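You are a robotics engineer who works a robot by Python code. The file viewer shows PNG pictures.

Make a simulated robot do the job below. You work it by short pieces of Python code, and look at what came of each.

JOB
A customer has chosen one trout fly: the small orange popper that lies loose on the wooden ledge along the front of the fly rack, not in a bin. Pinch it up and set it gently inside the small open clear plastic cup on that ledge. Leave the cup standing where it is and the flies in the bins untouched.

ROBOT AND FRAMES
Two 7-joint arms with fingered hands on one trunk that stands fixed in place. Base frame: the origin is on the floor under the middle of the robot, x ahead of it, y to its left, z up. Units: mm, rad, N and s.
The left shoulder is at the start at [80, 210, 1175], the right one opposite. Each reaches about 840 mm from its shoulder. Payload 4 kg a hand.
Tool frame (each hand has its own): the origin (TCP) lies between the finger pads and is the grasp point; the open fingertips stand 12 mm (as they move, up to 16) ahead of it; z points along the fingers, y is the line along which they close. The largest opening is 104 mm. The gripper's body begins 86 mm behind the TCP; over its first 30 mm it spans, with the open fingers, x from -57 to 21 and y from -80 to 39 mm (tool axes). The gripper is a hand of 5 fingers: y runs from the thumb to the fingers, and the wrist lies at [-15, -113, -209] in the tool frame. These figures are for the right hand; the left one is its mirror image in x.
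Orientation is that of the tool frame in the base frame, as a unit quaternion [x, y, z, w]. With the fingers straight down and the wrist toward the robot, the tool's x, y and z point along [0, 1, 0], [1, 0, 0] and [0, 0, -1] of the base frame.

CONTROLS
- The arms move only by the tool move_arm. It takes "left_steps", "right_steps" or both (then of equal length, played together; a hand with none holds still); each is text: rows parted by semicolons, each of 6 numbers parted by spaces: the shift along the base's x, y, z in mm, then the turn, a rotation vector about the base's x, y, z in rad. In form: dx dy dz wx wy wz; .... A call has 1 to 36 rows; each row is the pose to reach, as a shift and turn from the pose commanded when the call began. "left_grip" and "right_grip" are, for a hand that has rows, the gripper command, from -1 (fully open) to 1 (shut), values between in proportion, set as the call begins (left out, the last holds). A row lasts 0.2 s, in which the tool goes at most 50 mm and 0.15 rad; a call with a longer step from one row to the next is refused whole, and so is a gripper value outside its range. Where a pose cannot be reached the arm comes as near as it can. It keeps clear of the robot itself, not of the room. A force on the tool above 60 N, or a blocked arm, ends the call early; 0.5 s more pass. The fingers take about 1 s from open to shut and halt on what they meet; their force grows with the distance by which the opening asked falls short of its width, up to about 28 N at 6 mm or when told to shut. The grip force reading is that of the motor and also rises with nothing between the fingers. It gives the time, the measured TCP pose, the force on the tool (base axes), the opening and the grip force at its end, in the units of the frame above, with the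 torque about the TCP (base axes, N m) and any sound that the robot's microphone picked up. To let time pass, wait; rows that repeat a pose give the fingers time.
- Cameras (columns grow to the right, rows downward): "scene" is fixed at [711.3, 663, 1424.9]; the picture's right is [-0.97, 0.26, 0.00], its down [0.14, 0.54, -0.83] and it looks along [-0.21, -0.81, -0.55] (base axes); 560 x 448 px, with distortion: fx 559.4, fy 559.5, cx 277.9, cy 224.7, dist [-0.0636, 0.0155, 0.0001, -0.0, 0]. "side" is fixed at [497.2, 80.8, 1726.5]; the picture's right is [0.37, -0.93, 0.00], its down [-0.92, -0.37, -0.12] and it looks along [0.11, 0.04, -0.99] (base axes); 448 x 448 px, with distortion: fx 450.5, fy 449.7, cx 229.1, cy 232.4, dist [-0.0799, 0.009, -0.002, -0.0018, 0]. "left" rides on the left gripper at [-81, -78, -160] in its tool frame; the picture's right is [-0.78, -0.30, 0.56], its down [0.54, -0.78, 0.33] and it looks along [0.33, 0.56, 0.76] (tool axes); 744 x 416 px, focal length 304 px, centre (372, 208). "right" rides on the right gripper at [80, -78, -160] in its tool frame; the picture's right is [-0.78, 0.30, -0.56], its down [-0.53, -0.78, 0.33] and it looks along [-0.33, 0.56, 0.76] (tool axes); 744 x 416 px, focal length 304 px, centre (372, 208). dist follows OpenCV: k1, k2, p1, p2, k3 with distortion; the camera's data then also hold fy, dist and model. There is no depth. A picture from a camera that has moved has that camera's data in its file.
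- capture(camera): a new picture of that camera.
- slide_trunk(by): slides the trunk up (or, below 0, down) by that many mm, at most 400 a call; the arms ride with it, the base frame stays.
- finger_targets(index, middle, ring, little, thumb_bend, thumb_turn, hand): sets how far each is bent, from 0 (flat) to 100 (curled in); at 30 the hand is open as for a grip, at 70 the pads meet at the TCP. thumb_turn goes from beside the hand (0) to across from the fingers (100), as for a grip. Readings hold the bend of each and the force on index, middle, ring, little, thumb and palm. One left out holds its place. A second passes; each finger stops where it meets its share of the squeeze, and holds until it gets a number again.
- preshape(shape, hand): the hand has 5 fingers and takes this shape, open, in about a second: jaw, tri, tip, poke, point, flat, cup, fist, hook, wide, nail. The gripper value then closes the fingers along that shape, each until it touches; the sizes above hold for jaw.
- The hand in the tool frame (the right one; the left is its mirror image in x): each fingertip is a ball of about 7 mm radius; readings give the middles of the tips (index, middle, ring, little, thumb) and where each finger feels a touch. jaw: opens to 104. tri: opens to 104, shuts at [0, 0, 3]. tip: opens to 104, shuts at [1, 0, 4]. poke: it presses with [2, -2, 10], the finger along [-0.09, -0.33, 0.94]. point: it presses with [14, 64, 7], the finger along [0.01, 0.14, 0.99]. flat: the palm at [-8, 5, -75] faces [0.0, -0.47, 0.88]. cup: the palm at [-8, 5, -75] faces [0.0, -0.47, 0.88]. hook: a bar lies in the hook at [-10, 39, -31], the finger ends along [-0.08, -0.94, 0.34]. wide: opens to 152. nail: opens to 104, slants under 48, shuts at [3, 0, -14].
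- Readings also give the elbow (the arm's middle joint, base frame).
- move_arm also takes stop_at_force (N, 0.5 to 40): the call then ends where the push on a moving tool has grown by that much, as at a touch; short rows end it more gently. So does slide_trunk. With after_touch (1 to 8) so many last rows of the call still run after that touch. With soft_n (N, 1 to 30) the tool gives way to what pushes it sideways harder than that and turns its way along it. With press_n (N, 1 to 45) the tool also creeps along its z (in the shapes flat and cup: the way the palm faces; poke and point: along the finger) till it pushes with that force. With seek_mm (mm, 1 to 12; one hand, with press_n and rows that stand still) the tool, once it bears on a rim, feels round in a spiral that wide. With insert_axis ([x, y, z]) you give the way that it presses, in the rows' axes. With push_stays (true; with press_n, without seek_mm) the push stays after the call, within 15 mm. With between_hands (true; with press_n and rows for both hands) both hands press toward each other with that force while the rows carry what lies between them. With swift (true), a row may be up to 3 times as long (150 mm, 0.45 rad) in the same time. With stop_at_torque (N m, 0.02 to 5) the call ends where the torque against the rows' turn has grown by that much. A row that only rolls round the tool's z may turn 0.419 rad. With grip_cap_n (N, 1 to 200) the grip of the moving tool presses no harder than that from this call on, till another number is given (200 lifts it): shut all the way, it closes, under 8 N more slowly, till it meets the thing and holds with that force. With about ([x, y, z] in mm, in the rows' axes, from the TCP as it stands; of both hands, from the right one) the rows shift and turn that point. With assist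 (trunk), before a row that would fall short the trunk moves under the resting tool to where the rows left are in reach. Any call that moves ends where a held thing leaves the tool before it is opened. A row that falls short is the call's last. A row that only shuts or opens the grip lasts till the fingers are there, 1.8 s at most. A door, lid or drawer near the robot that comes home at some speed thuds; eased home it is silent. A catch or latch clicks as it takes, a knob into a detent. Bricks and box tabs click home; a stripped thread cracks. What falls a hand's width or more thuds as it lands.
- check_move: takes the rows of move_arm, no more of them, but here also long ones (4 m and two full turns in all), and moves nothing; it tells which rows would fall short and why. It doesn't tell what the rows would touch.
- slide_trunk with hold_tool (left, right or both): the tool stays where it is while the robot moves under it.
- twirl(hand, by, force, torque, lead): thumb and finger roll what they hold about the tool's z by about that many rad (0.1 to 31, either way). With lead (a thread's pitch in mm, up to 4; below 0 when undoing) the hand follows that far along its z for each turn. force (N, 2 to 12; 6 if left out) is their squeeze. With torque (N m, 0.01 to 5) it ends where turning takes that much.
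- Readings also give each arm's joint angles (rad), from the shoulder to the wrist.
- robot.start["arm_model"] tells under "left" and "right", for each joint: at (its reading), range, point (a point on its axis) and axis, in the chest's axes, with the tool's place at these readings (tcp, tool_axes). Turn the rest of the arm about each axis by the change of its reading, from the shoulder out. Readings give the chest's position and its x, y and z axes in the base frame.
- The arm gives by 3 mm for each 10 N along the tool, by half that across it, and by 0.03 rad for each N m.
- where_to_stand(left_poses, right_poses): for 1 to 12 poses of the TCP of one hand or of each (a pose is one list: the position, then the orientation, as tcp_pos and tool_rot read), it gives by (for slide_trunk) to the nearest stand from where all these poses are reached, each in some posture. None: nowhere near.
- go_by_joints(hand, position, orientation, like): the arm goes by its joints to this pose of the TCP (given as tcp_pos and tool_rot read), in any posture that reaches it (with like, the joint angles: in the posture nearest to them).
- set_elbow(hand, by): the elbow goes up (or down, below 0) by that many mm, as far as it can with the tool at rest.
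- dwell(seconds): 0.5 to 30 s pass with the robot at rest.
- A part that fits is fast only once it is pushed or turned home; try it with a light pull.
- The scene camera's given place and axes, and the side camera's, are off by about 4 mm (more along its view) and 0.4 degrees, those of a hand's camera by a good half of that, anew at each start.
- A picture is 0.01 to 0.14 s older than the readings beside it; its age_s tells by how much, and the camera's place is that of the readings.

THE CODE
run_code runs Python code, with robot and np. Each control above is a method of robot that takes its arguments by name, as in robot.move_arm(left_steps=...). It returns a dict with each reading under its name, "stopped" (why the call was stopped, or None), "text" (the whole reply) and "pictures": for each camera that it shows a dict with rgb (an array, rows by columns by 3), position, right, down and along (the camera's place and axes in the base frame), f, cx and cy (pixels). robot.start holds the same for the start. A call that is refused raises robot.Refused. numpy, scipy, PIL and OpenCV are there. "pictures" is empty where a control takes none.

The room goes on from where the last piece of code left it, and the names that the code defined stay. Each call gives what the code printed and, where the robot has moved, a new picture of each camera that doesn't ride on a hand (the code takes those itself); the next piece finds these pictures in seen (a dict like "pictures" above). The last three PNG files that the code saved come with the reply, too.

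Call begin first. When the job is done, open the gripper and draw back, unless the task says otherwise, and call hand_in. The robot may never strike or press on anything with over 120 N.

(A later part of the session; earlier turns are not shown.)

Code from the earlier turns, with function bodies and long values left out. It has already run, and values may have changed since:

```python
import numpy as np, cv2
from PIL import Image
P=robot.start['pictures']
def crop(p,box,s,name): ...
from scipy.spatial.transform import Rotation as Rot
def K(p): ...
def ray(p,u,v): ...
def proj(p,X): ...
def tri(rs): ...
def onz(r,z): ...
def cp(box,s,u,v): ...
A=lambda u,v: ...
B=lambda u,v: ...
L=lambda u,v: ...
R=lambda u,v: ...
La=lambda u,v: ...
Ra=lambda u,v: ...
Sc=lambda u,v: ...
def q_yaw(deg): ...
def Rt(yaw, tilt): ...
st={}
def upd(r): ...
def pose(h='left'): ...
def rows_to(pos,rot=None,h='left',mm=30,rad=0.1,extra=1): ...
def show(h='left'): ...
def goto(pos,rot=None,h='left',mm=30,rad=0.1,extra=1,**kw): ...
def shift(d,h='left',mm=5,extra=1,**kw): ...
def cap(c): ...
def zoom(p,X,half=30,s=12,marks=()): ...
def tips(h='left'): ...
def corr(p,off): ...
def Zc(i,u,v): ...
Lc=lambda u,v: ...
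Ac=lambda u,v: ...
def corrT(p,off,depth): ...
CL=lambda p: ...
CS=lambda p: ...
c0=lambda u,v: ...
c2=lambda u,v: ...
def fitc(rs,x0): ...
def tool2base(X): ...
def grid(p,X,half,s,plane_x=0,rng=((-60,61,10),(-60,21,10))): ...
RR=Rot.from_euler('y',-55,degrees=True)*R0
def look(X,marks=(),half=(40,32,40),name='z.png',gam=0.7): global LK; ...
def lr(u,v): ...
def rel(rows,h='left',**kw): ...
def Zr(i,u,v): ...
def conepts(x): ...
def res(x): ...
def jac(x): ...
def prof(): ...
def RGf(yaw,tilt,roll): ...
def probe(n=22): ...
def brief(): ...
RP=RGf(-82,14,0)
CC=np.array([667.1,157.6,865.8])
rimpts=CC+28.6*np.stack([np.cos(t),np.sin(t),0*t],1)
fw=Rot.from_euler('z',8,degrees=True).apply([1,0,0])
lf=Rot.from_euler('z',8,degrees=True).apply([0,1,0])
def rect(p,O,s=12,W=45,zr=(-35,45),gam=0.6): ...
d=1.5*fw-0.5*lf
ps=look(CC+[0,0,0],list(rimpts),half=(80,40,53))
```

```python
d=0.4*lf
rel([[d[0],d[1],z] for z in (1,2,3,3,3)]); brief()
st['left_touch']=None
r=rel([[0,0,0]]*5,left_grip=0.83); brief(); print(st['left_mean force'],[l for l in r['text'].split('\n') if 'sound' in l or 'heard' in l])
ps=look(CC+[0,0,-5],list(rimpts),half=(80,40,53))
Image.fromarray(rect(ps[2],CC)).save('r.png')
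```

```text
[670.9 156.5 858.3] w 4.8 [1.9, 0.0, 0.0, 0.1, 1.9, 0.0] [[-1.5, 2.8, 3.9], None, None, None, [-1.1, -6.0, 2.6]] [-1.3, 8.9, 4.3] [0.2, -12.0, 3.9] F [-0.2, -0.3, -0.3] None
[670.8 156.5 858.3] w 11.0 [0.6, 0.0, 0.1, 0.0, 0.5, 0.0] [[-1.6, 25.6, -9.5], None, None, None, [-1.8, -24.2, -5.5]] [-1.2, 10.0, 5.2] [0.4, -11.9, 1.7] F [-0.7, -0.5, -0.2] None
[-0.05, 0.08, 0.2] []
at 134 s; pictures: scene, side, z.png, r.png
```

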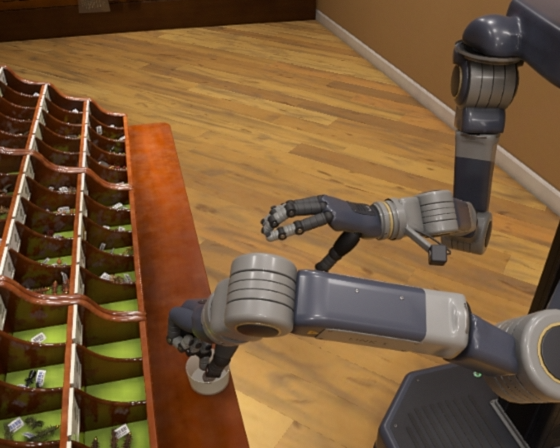

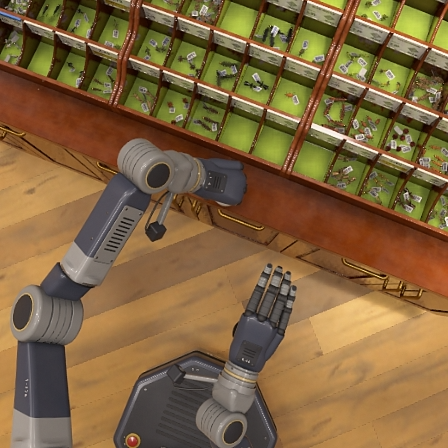

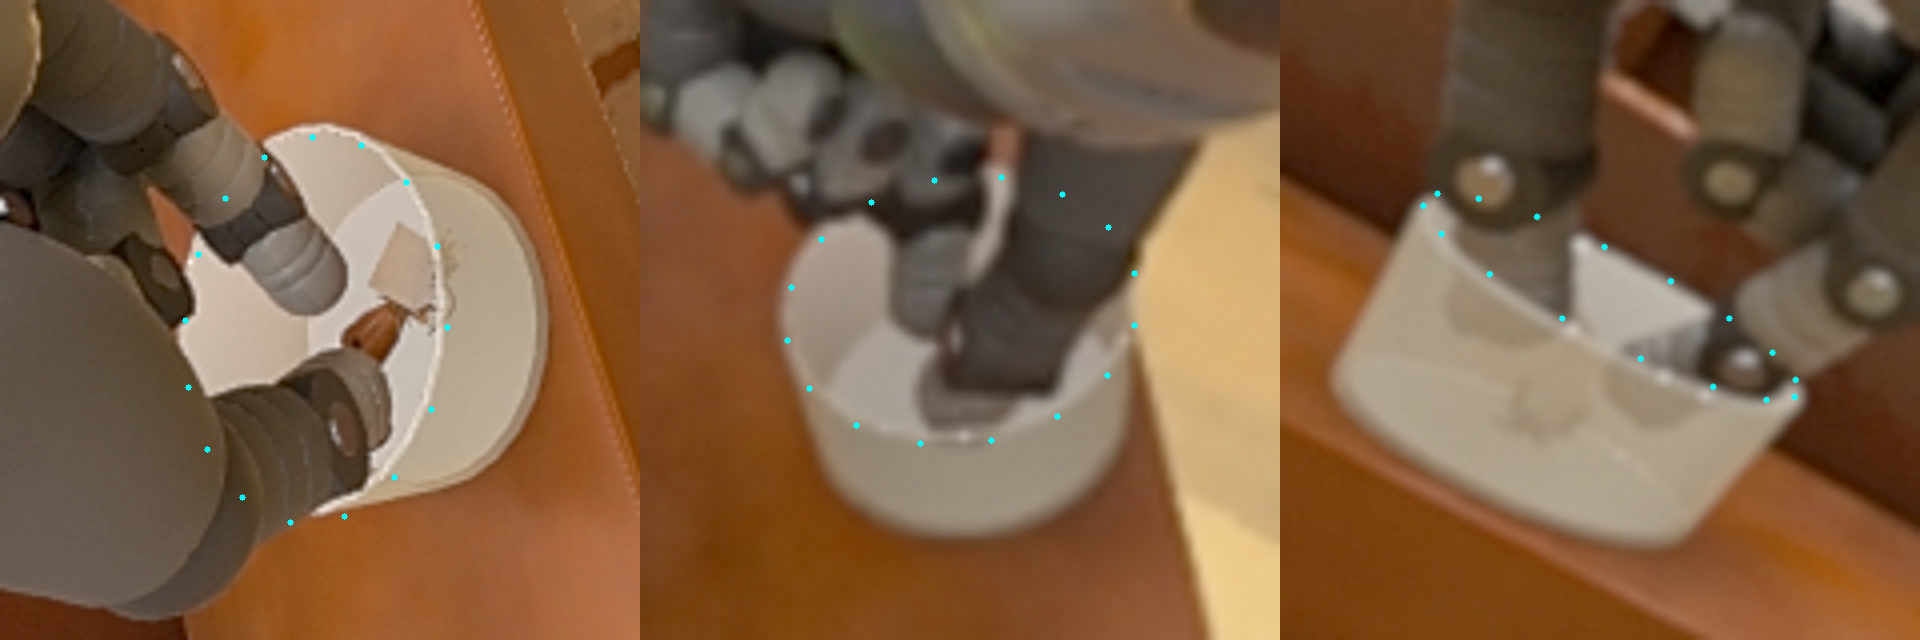

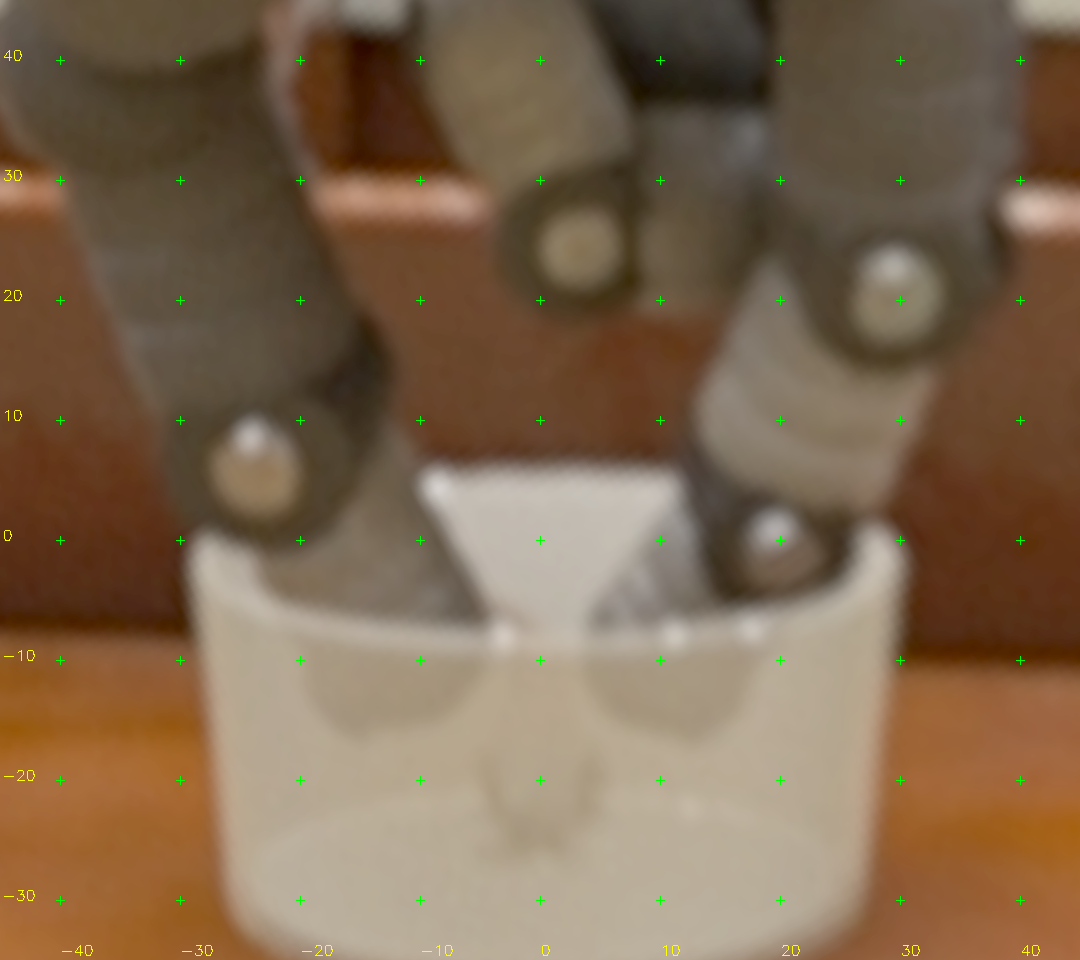

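```python
st['left_touch']=None
rel([[0,0,0]]*4,left_grip=0.94); brief()
if max(st['left_finger forces'])<0.3:
    st['left_touch']=None
    rel([[0,0,z] for z in (1,2,4,6,8,8,8)]); brief()
ps=look(CC+[0,0,-5],list(rimpts),half=(80,40,53))
```

```text
[670.8 156.5 858.3] w 4.1 [0.0, 0.1, 0.0, 0.1, 0.1, 0.0] None [-1.5, 7.5, 3.8] [0.1, -9.9, 2.2] F [0.4, 0.3, -0.2] stopped in row 4 (left hand): the held thing left the tool; the commanded pose is now the measured one
[669.9 155.7 865.6] w 5.9 [0.0, 0.0, 0.1, 0.0, 0.0, 0.0] None [-0.6, 8.0, 3.7] [-0.2, -8.6, 3.4] F [-0.7, 0.9, -1.0] None
at 136 s; pictures: scene, side, z.png
```

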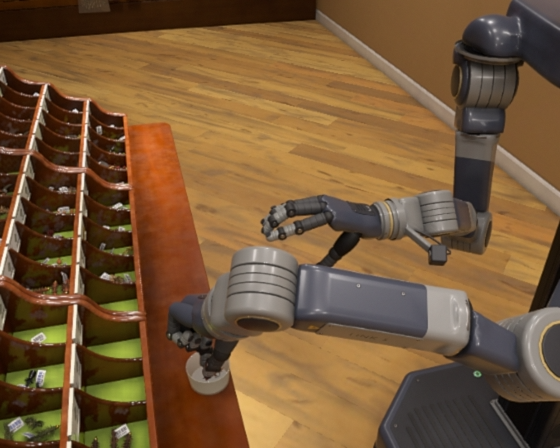

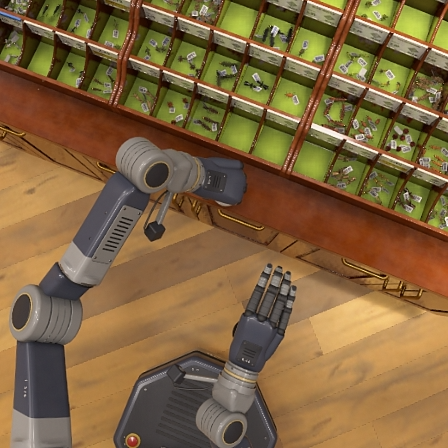

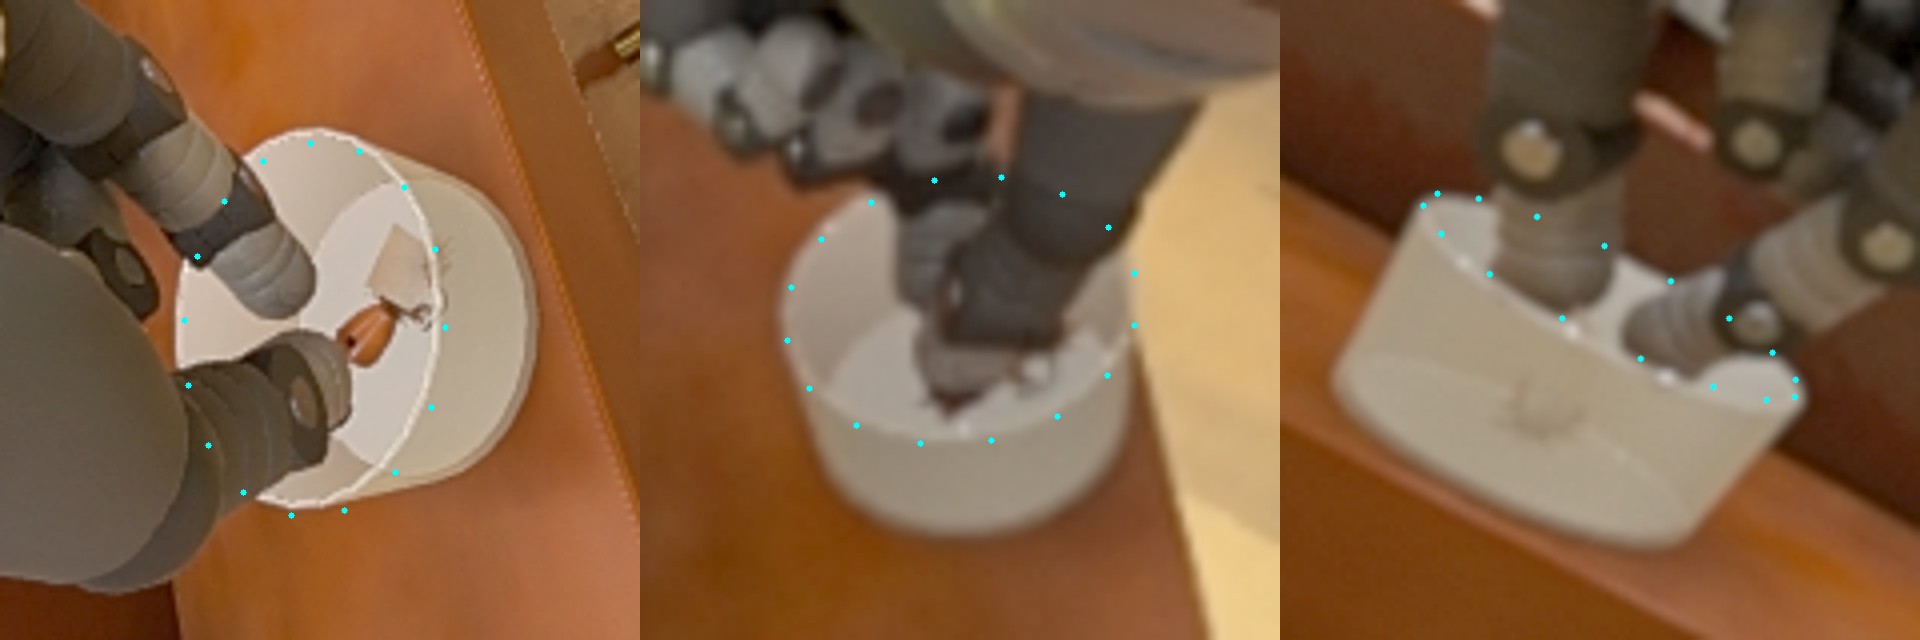

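```python
rel([[0,0,z] for z in (5,12,22,35,50,70,90,90)]); brief()
pl=CL(cap('left'))
goto([470,-130,960],RR,'right',mm=25,extra=1)
goto([600,200,990],RP,mm=25,extra=1,left_grip=-1,grip_cap_n=200)
goto([480,280,1010],Rt(-45,14),mm=25,extra=3); brief()
upd(robot.dwell(seconds=2))
s1=cap('scene'); d1=cap('side')
a=np.hstack([zoom(pl,CC-[0,0,15],50,6)[0],zoom(CS(s1),CC-[0,0,10],30,10)[0],zoom(d1,CC-[0,0,10],30,10)[0]])
b=np.hstack([np.zeros((600,600,3),np.uint8),zoom(CS(P['scene']),CC-[0,0,10],30,10)[0],zoom(P['side'],CC-[0,0,10],30,10)[0]])
Image.fromarray(np.vstack([a,b])).save('z.png')
df=np.abs(cv2.GaussianBlur(d1['rgb'].astype(float),(3,3),0)-cv2.GaussianBlur(P['side']['rgb'].astype(float),(3,3),0)).max(2)
Image.fromarray(np.clip(df*4,0,255).astype(np.uint8)).resize((896,896)).save('d.png')
```

```text
[669.3 155.4 958.7] w 5.9 [0.1, 0.0, 0.1, 0.0, 0.0, 0.0] None [-0.6, 8.0, 3.7] [-0.2, -8.6, 3.4] F [-0.5, -0.2, 0.3] None
[ 479.6  280.6 1011.8] w 99.1 [0.0, 0.0, 0.1, 0.0, 0.0, 0.1] None [-0.4, 57.9, 1.5] [-0.3, -59.5, 2.0] F [-0.2, 0.2, 0.2] None
at 146 s; pictures: scene, side, z.png, d.png
```

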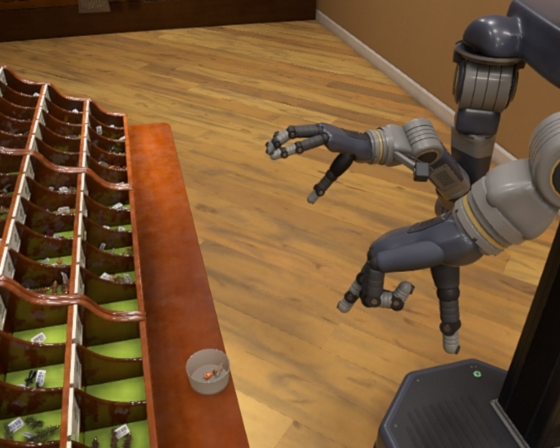

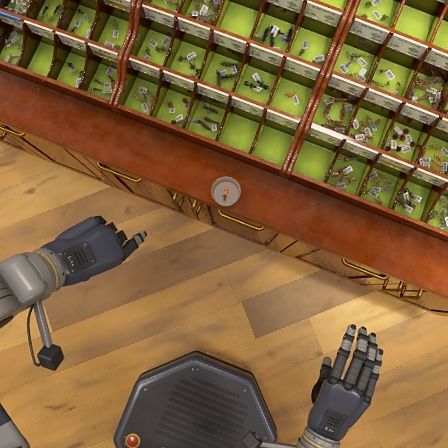

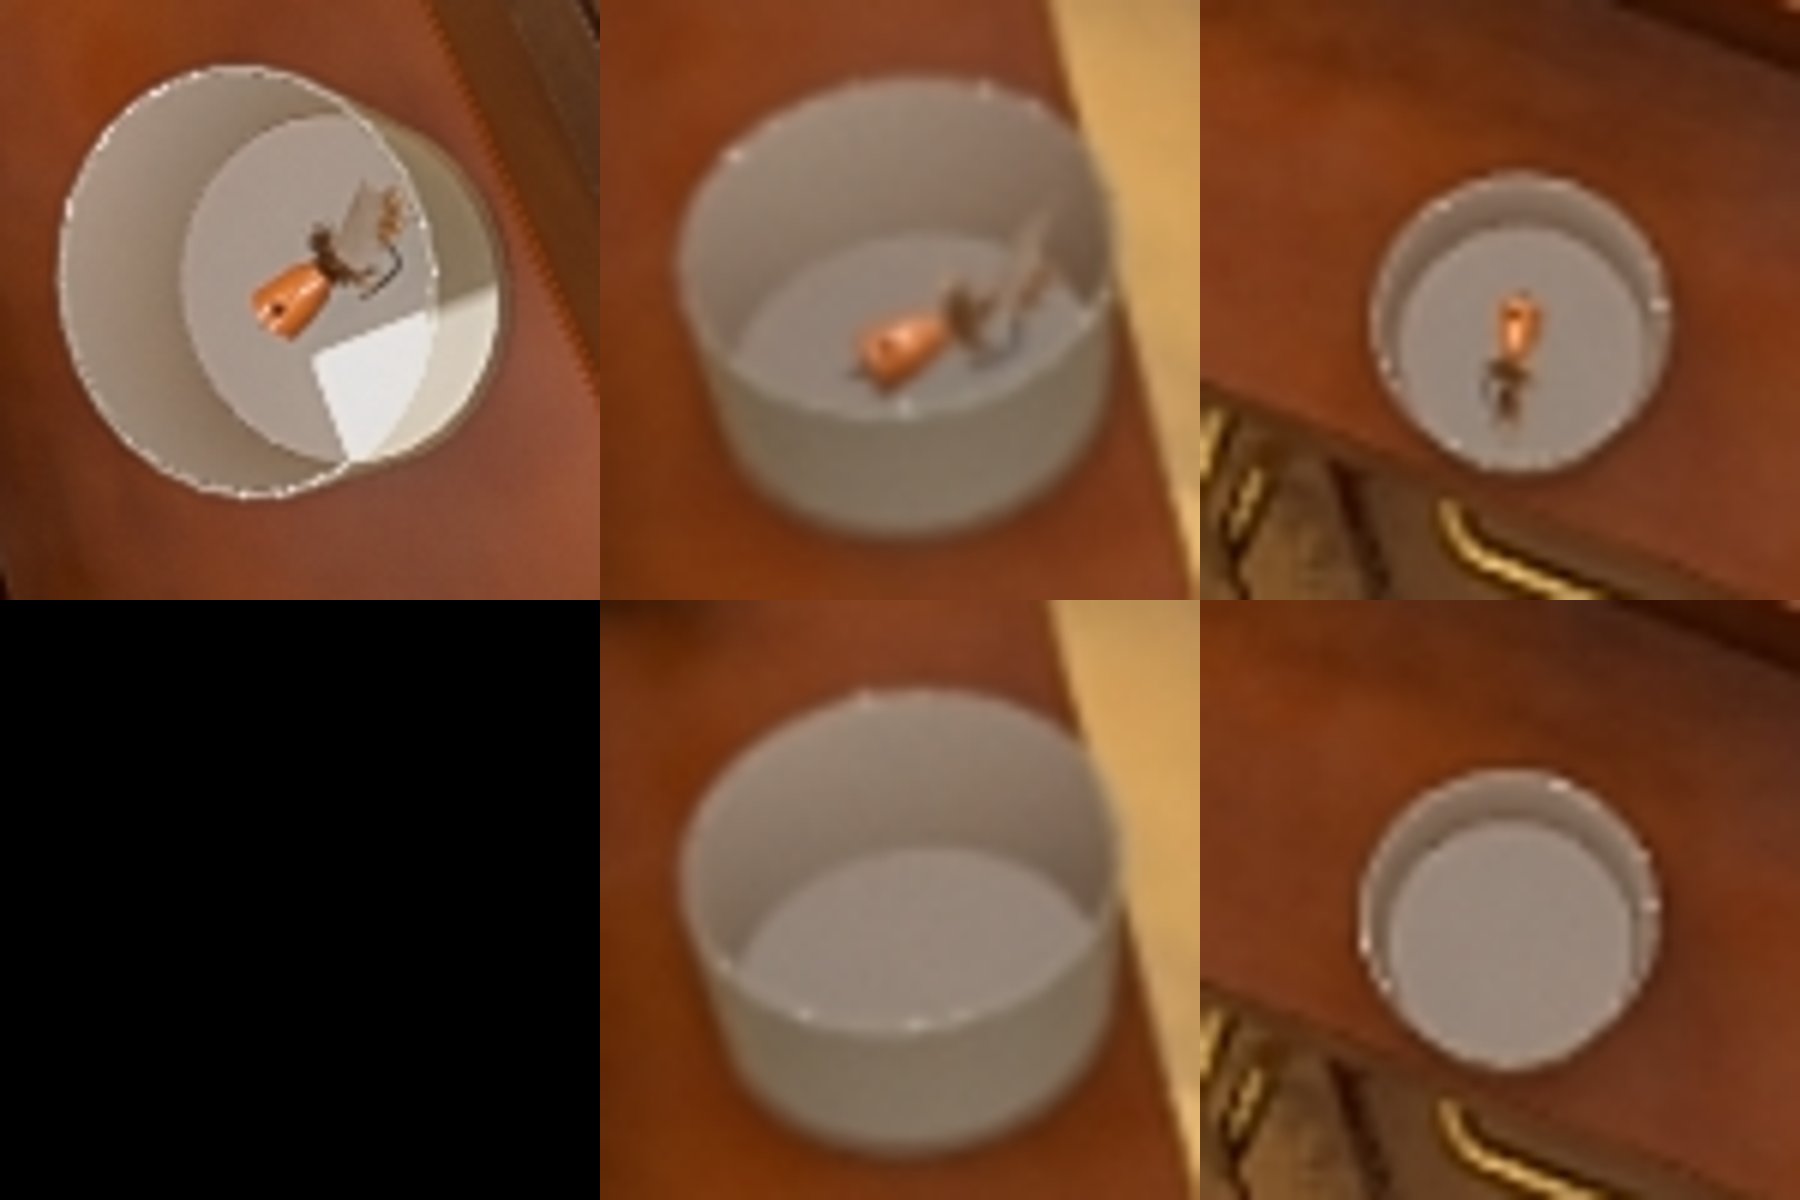

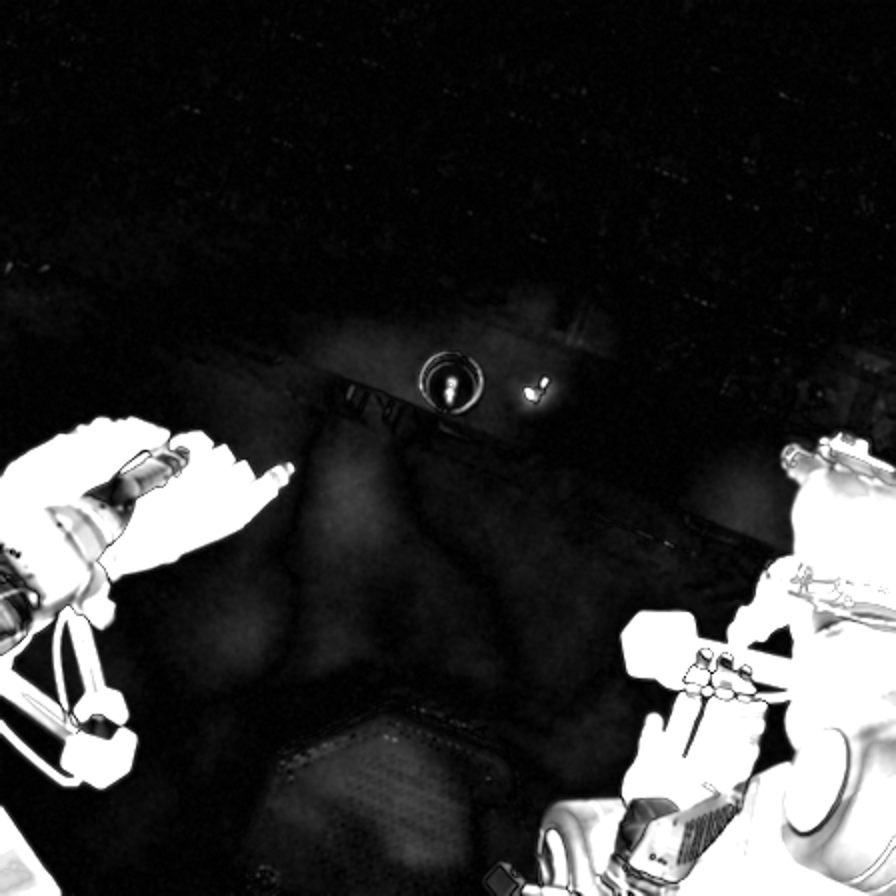

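Request:
hand_in()

```text
Handed in.
```

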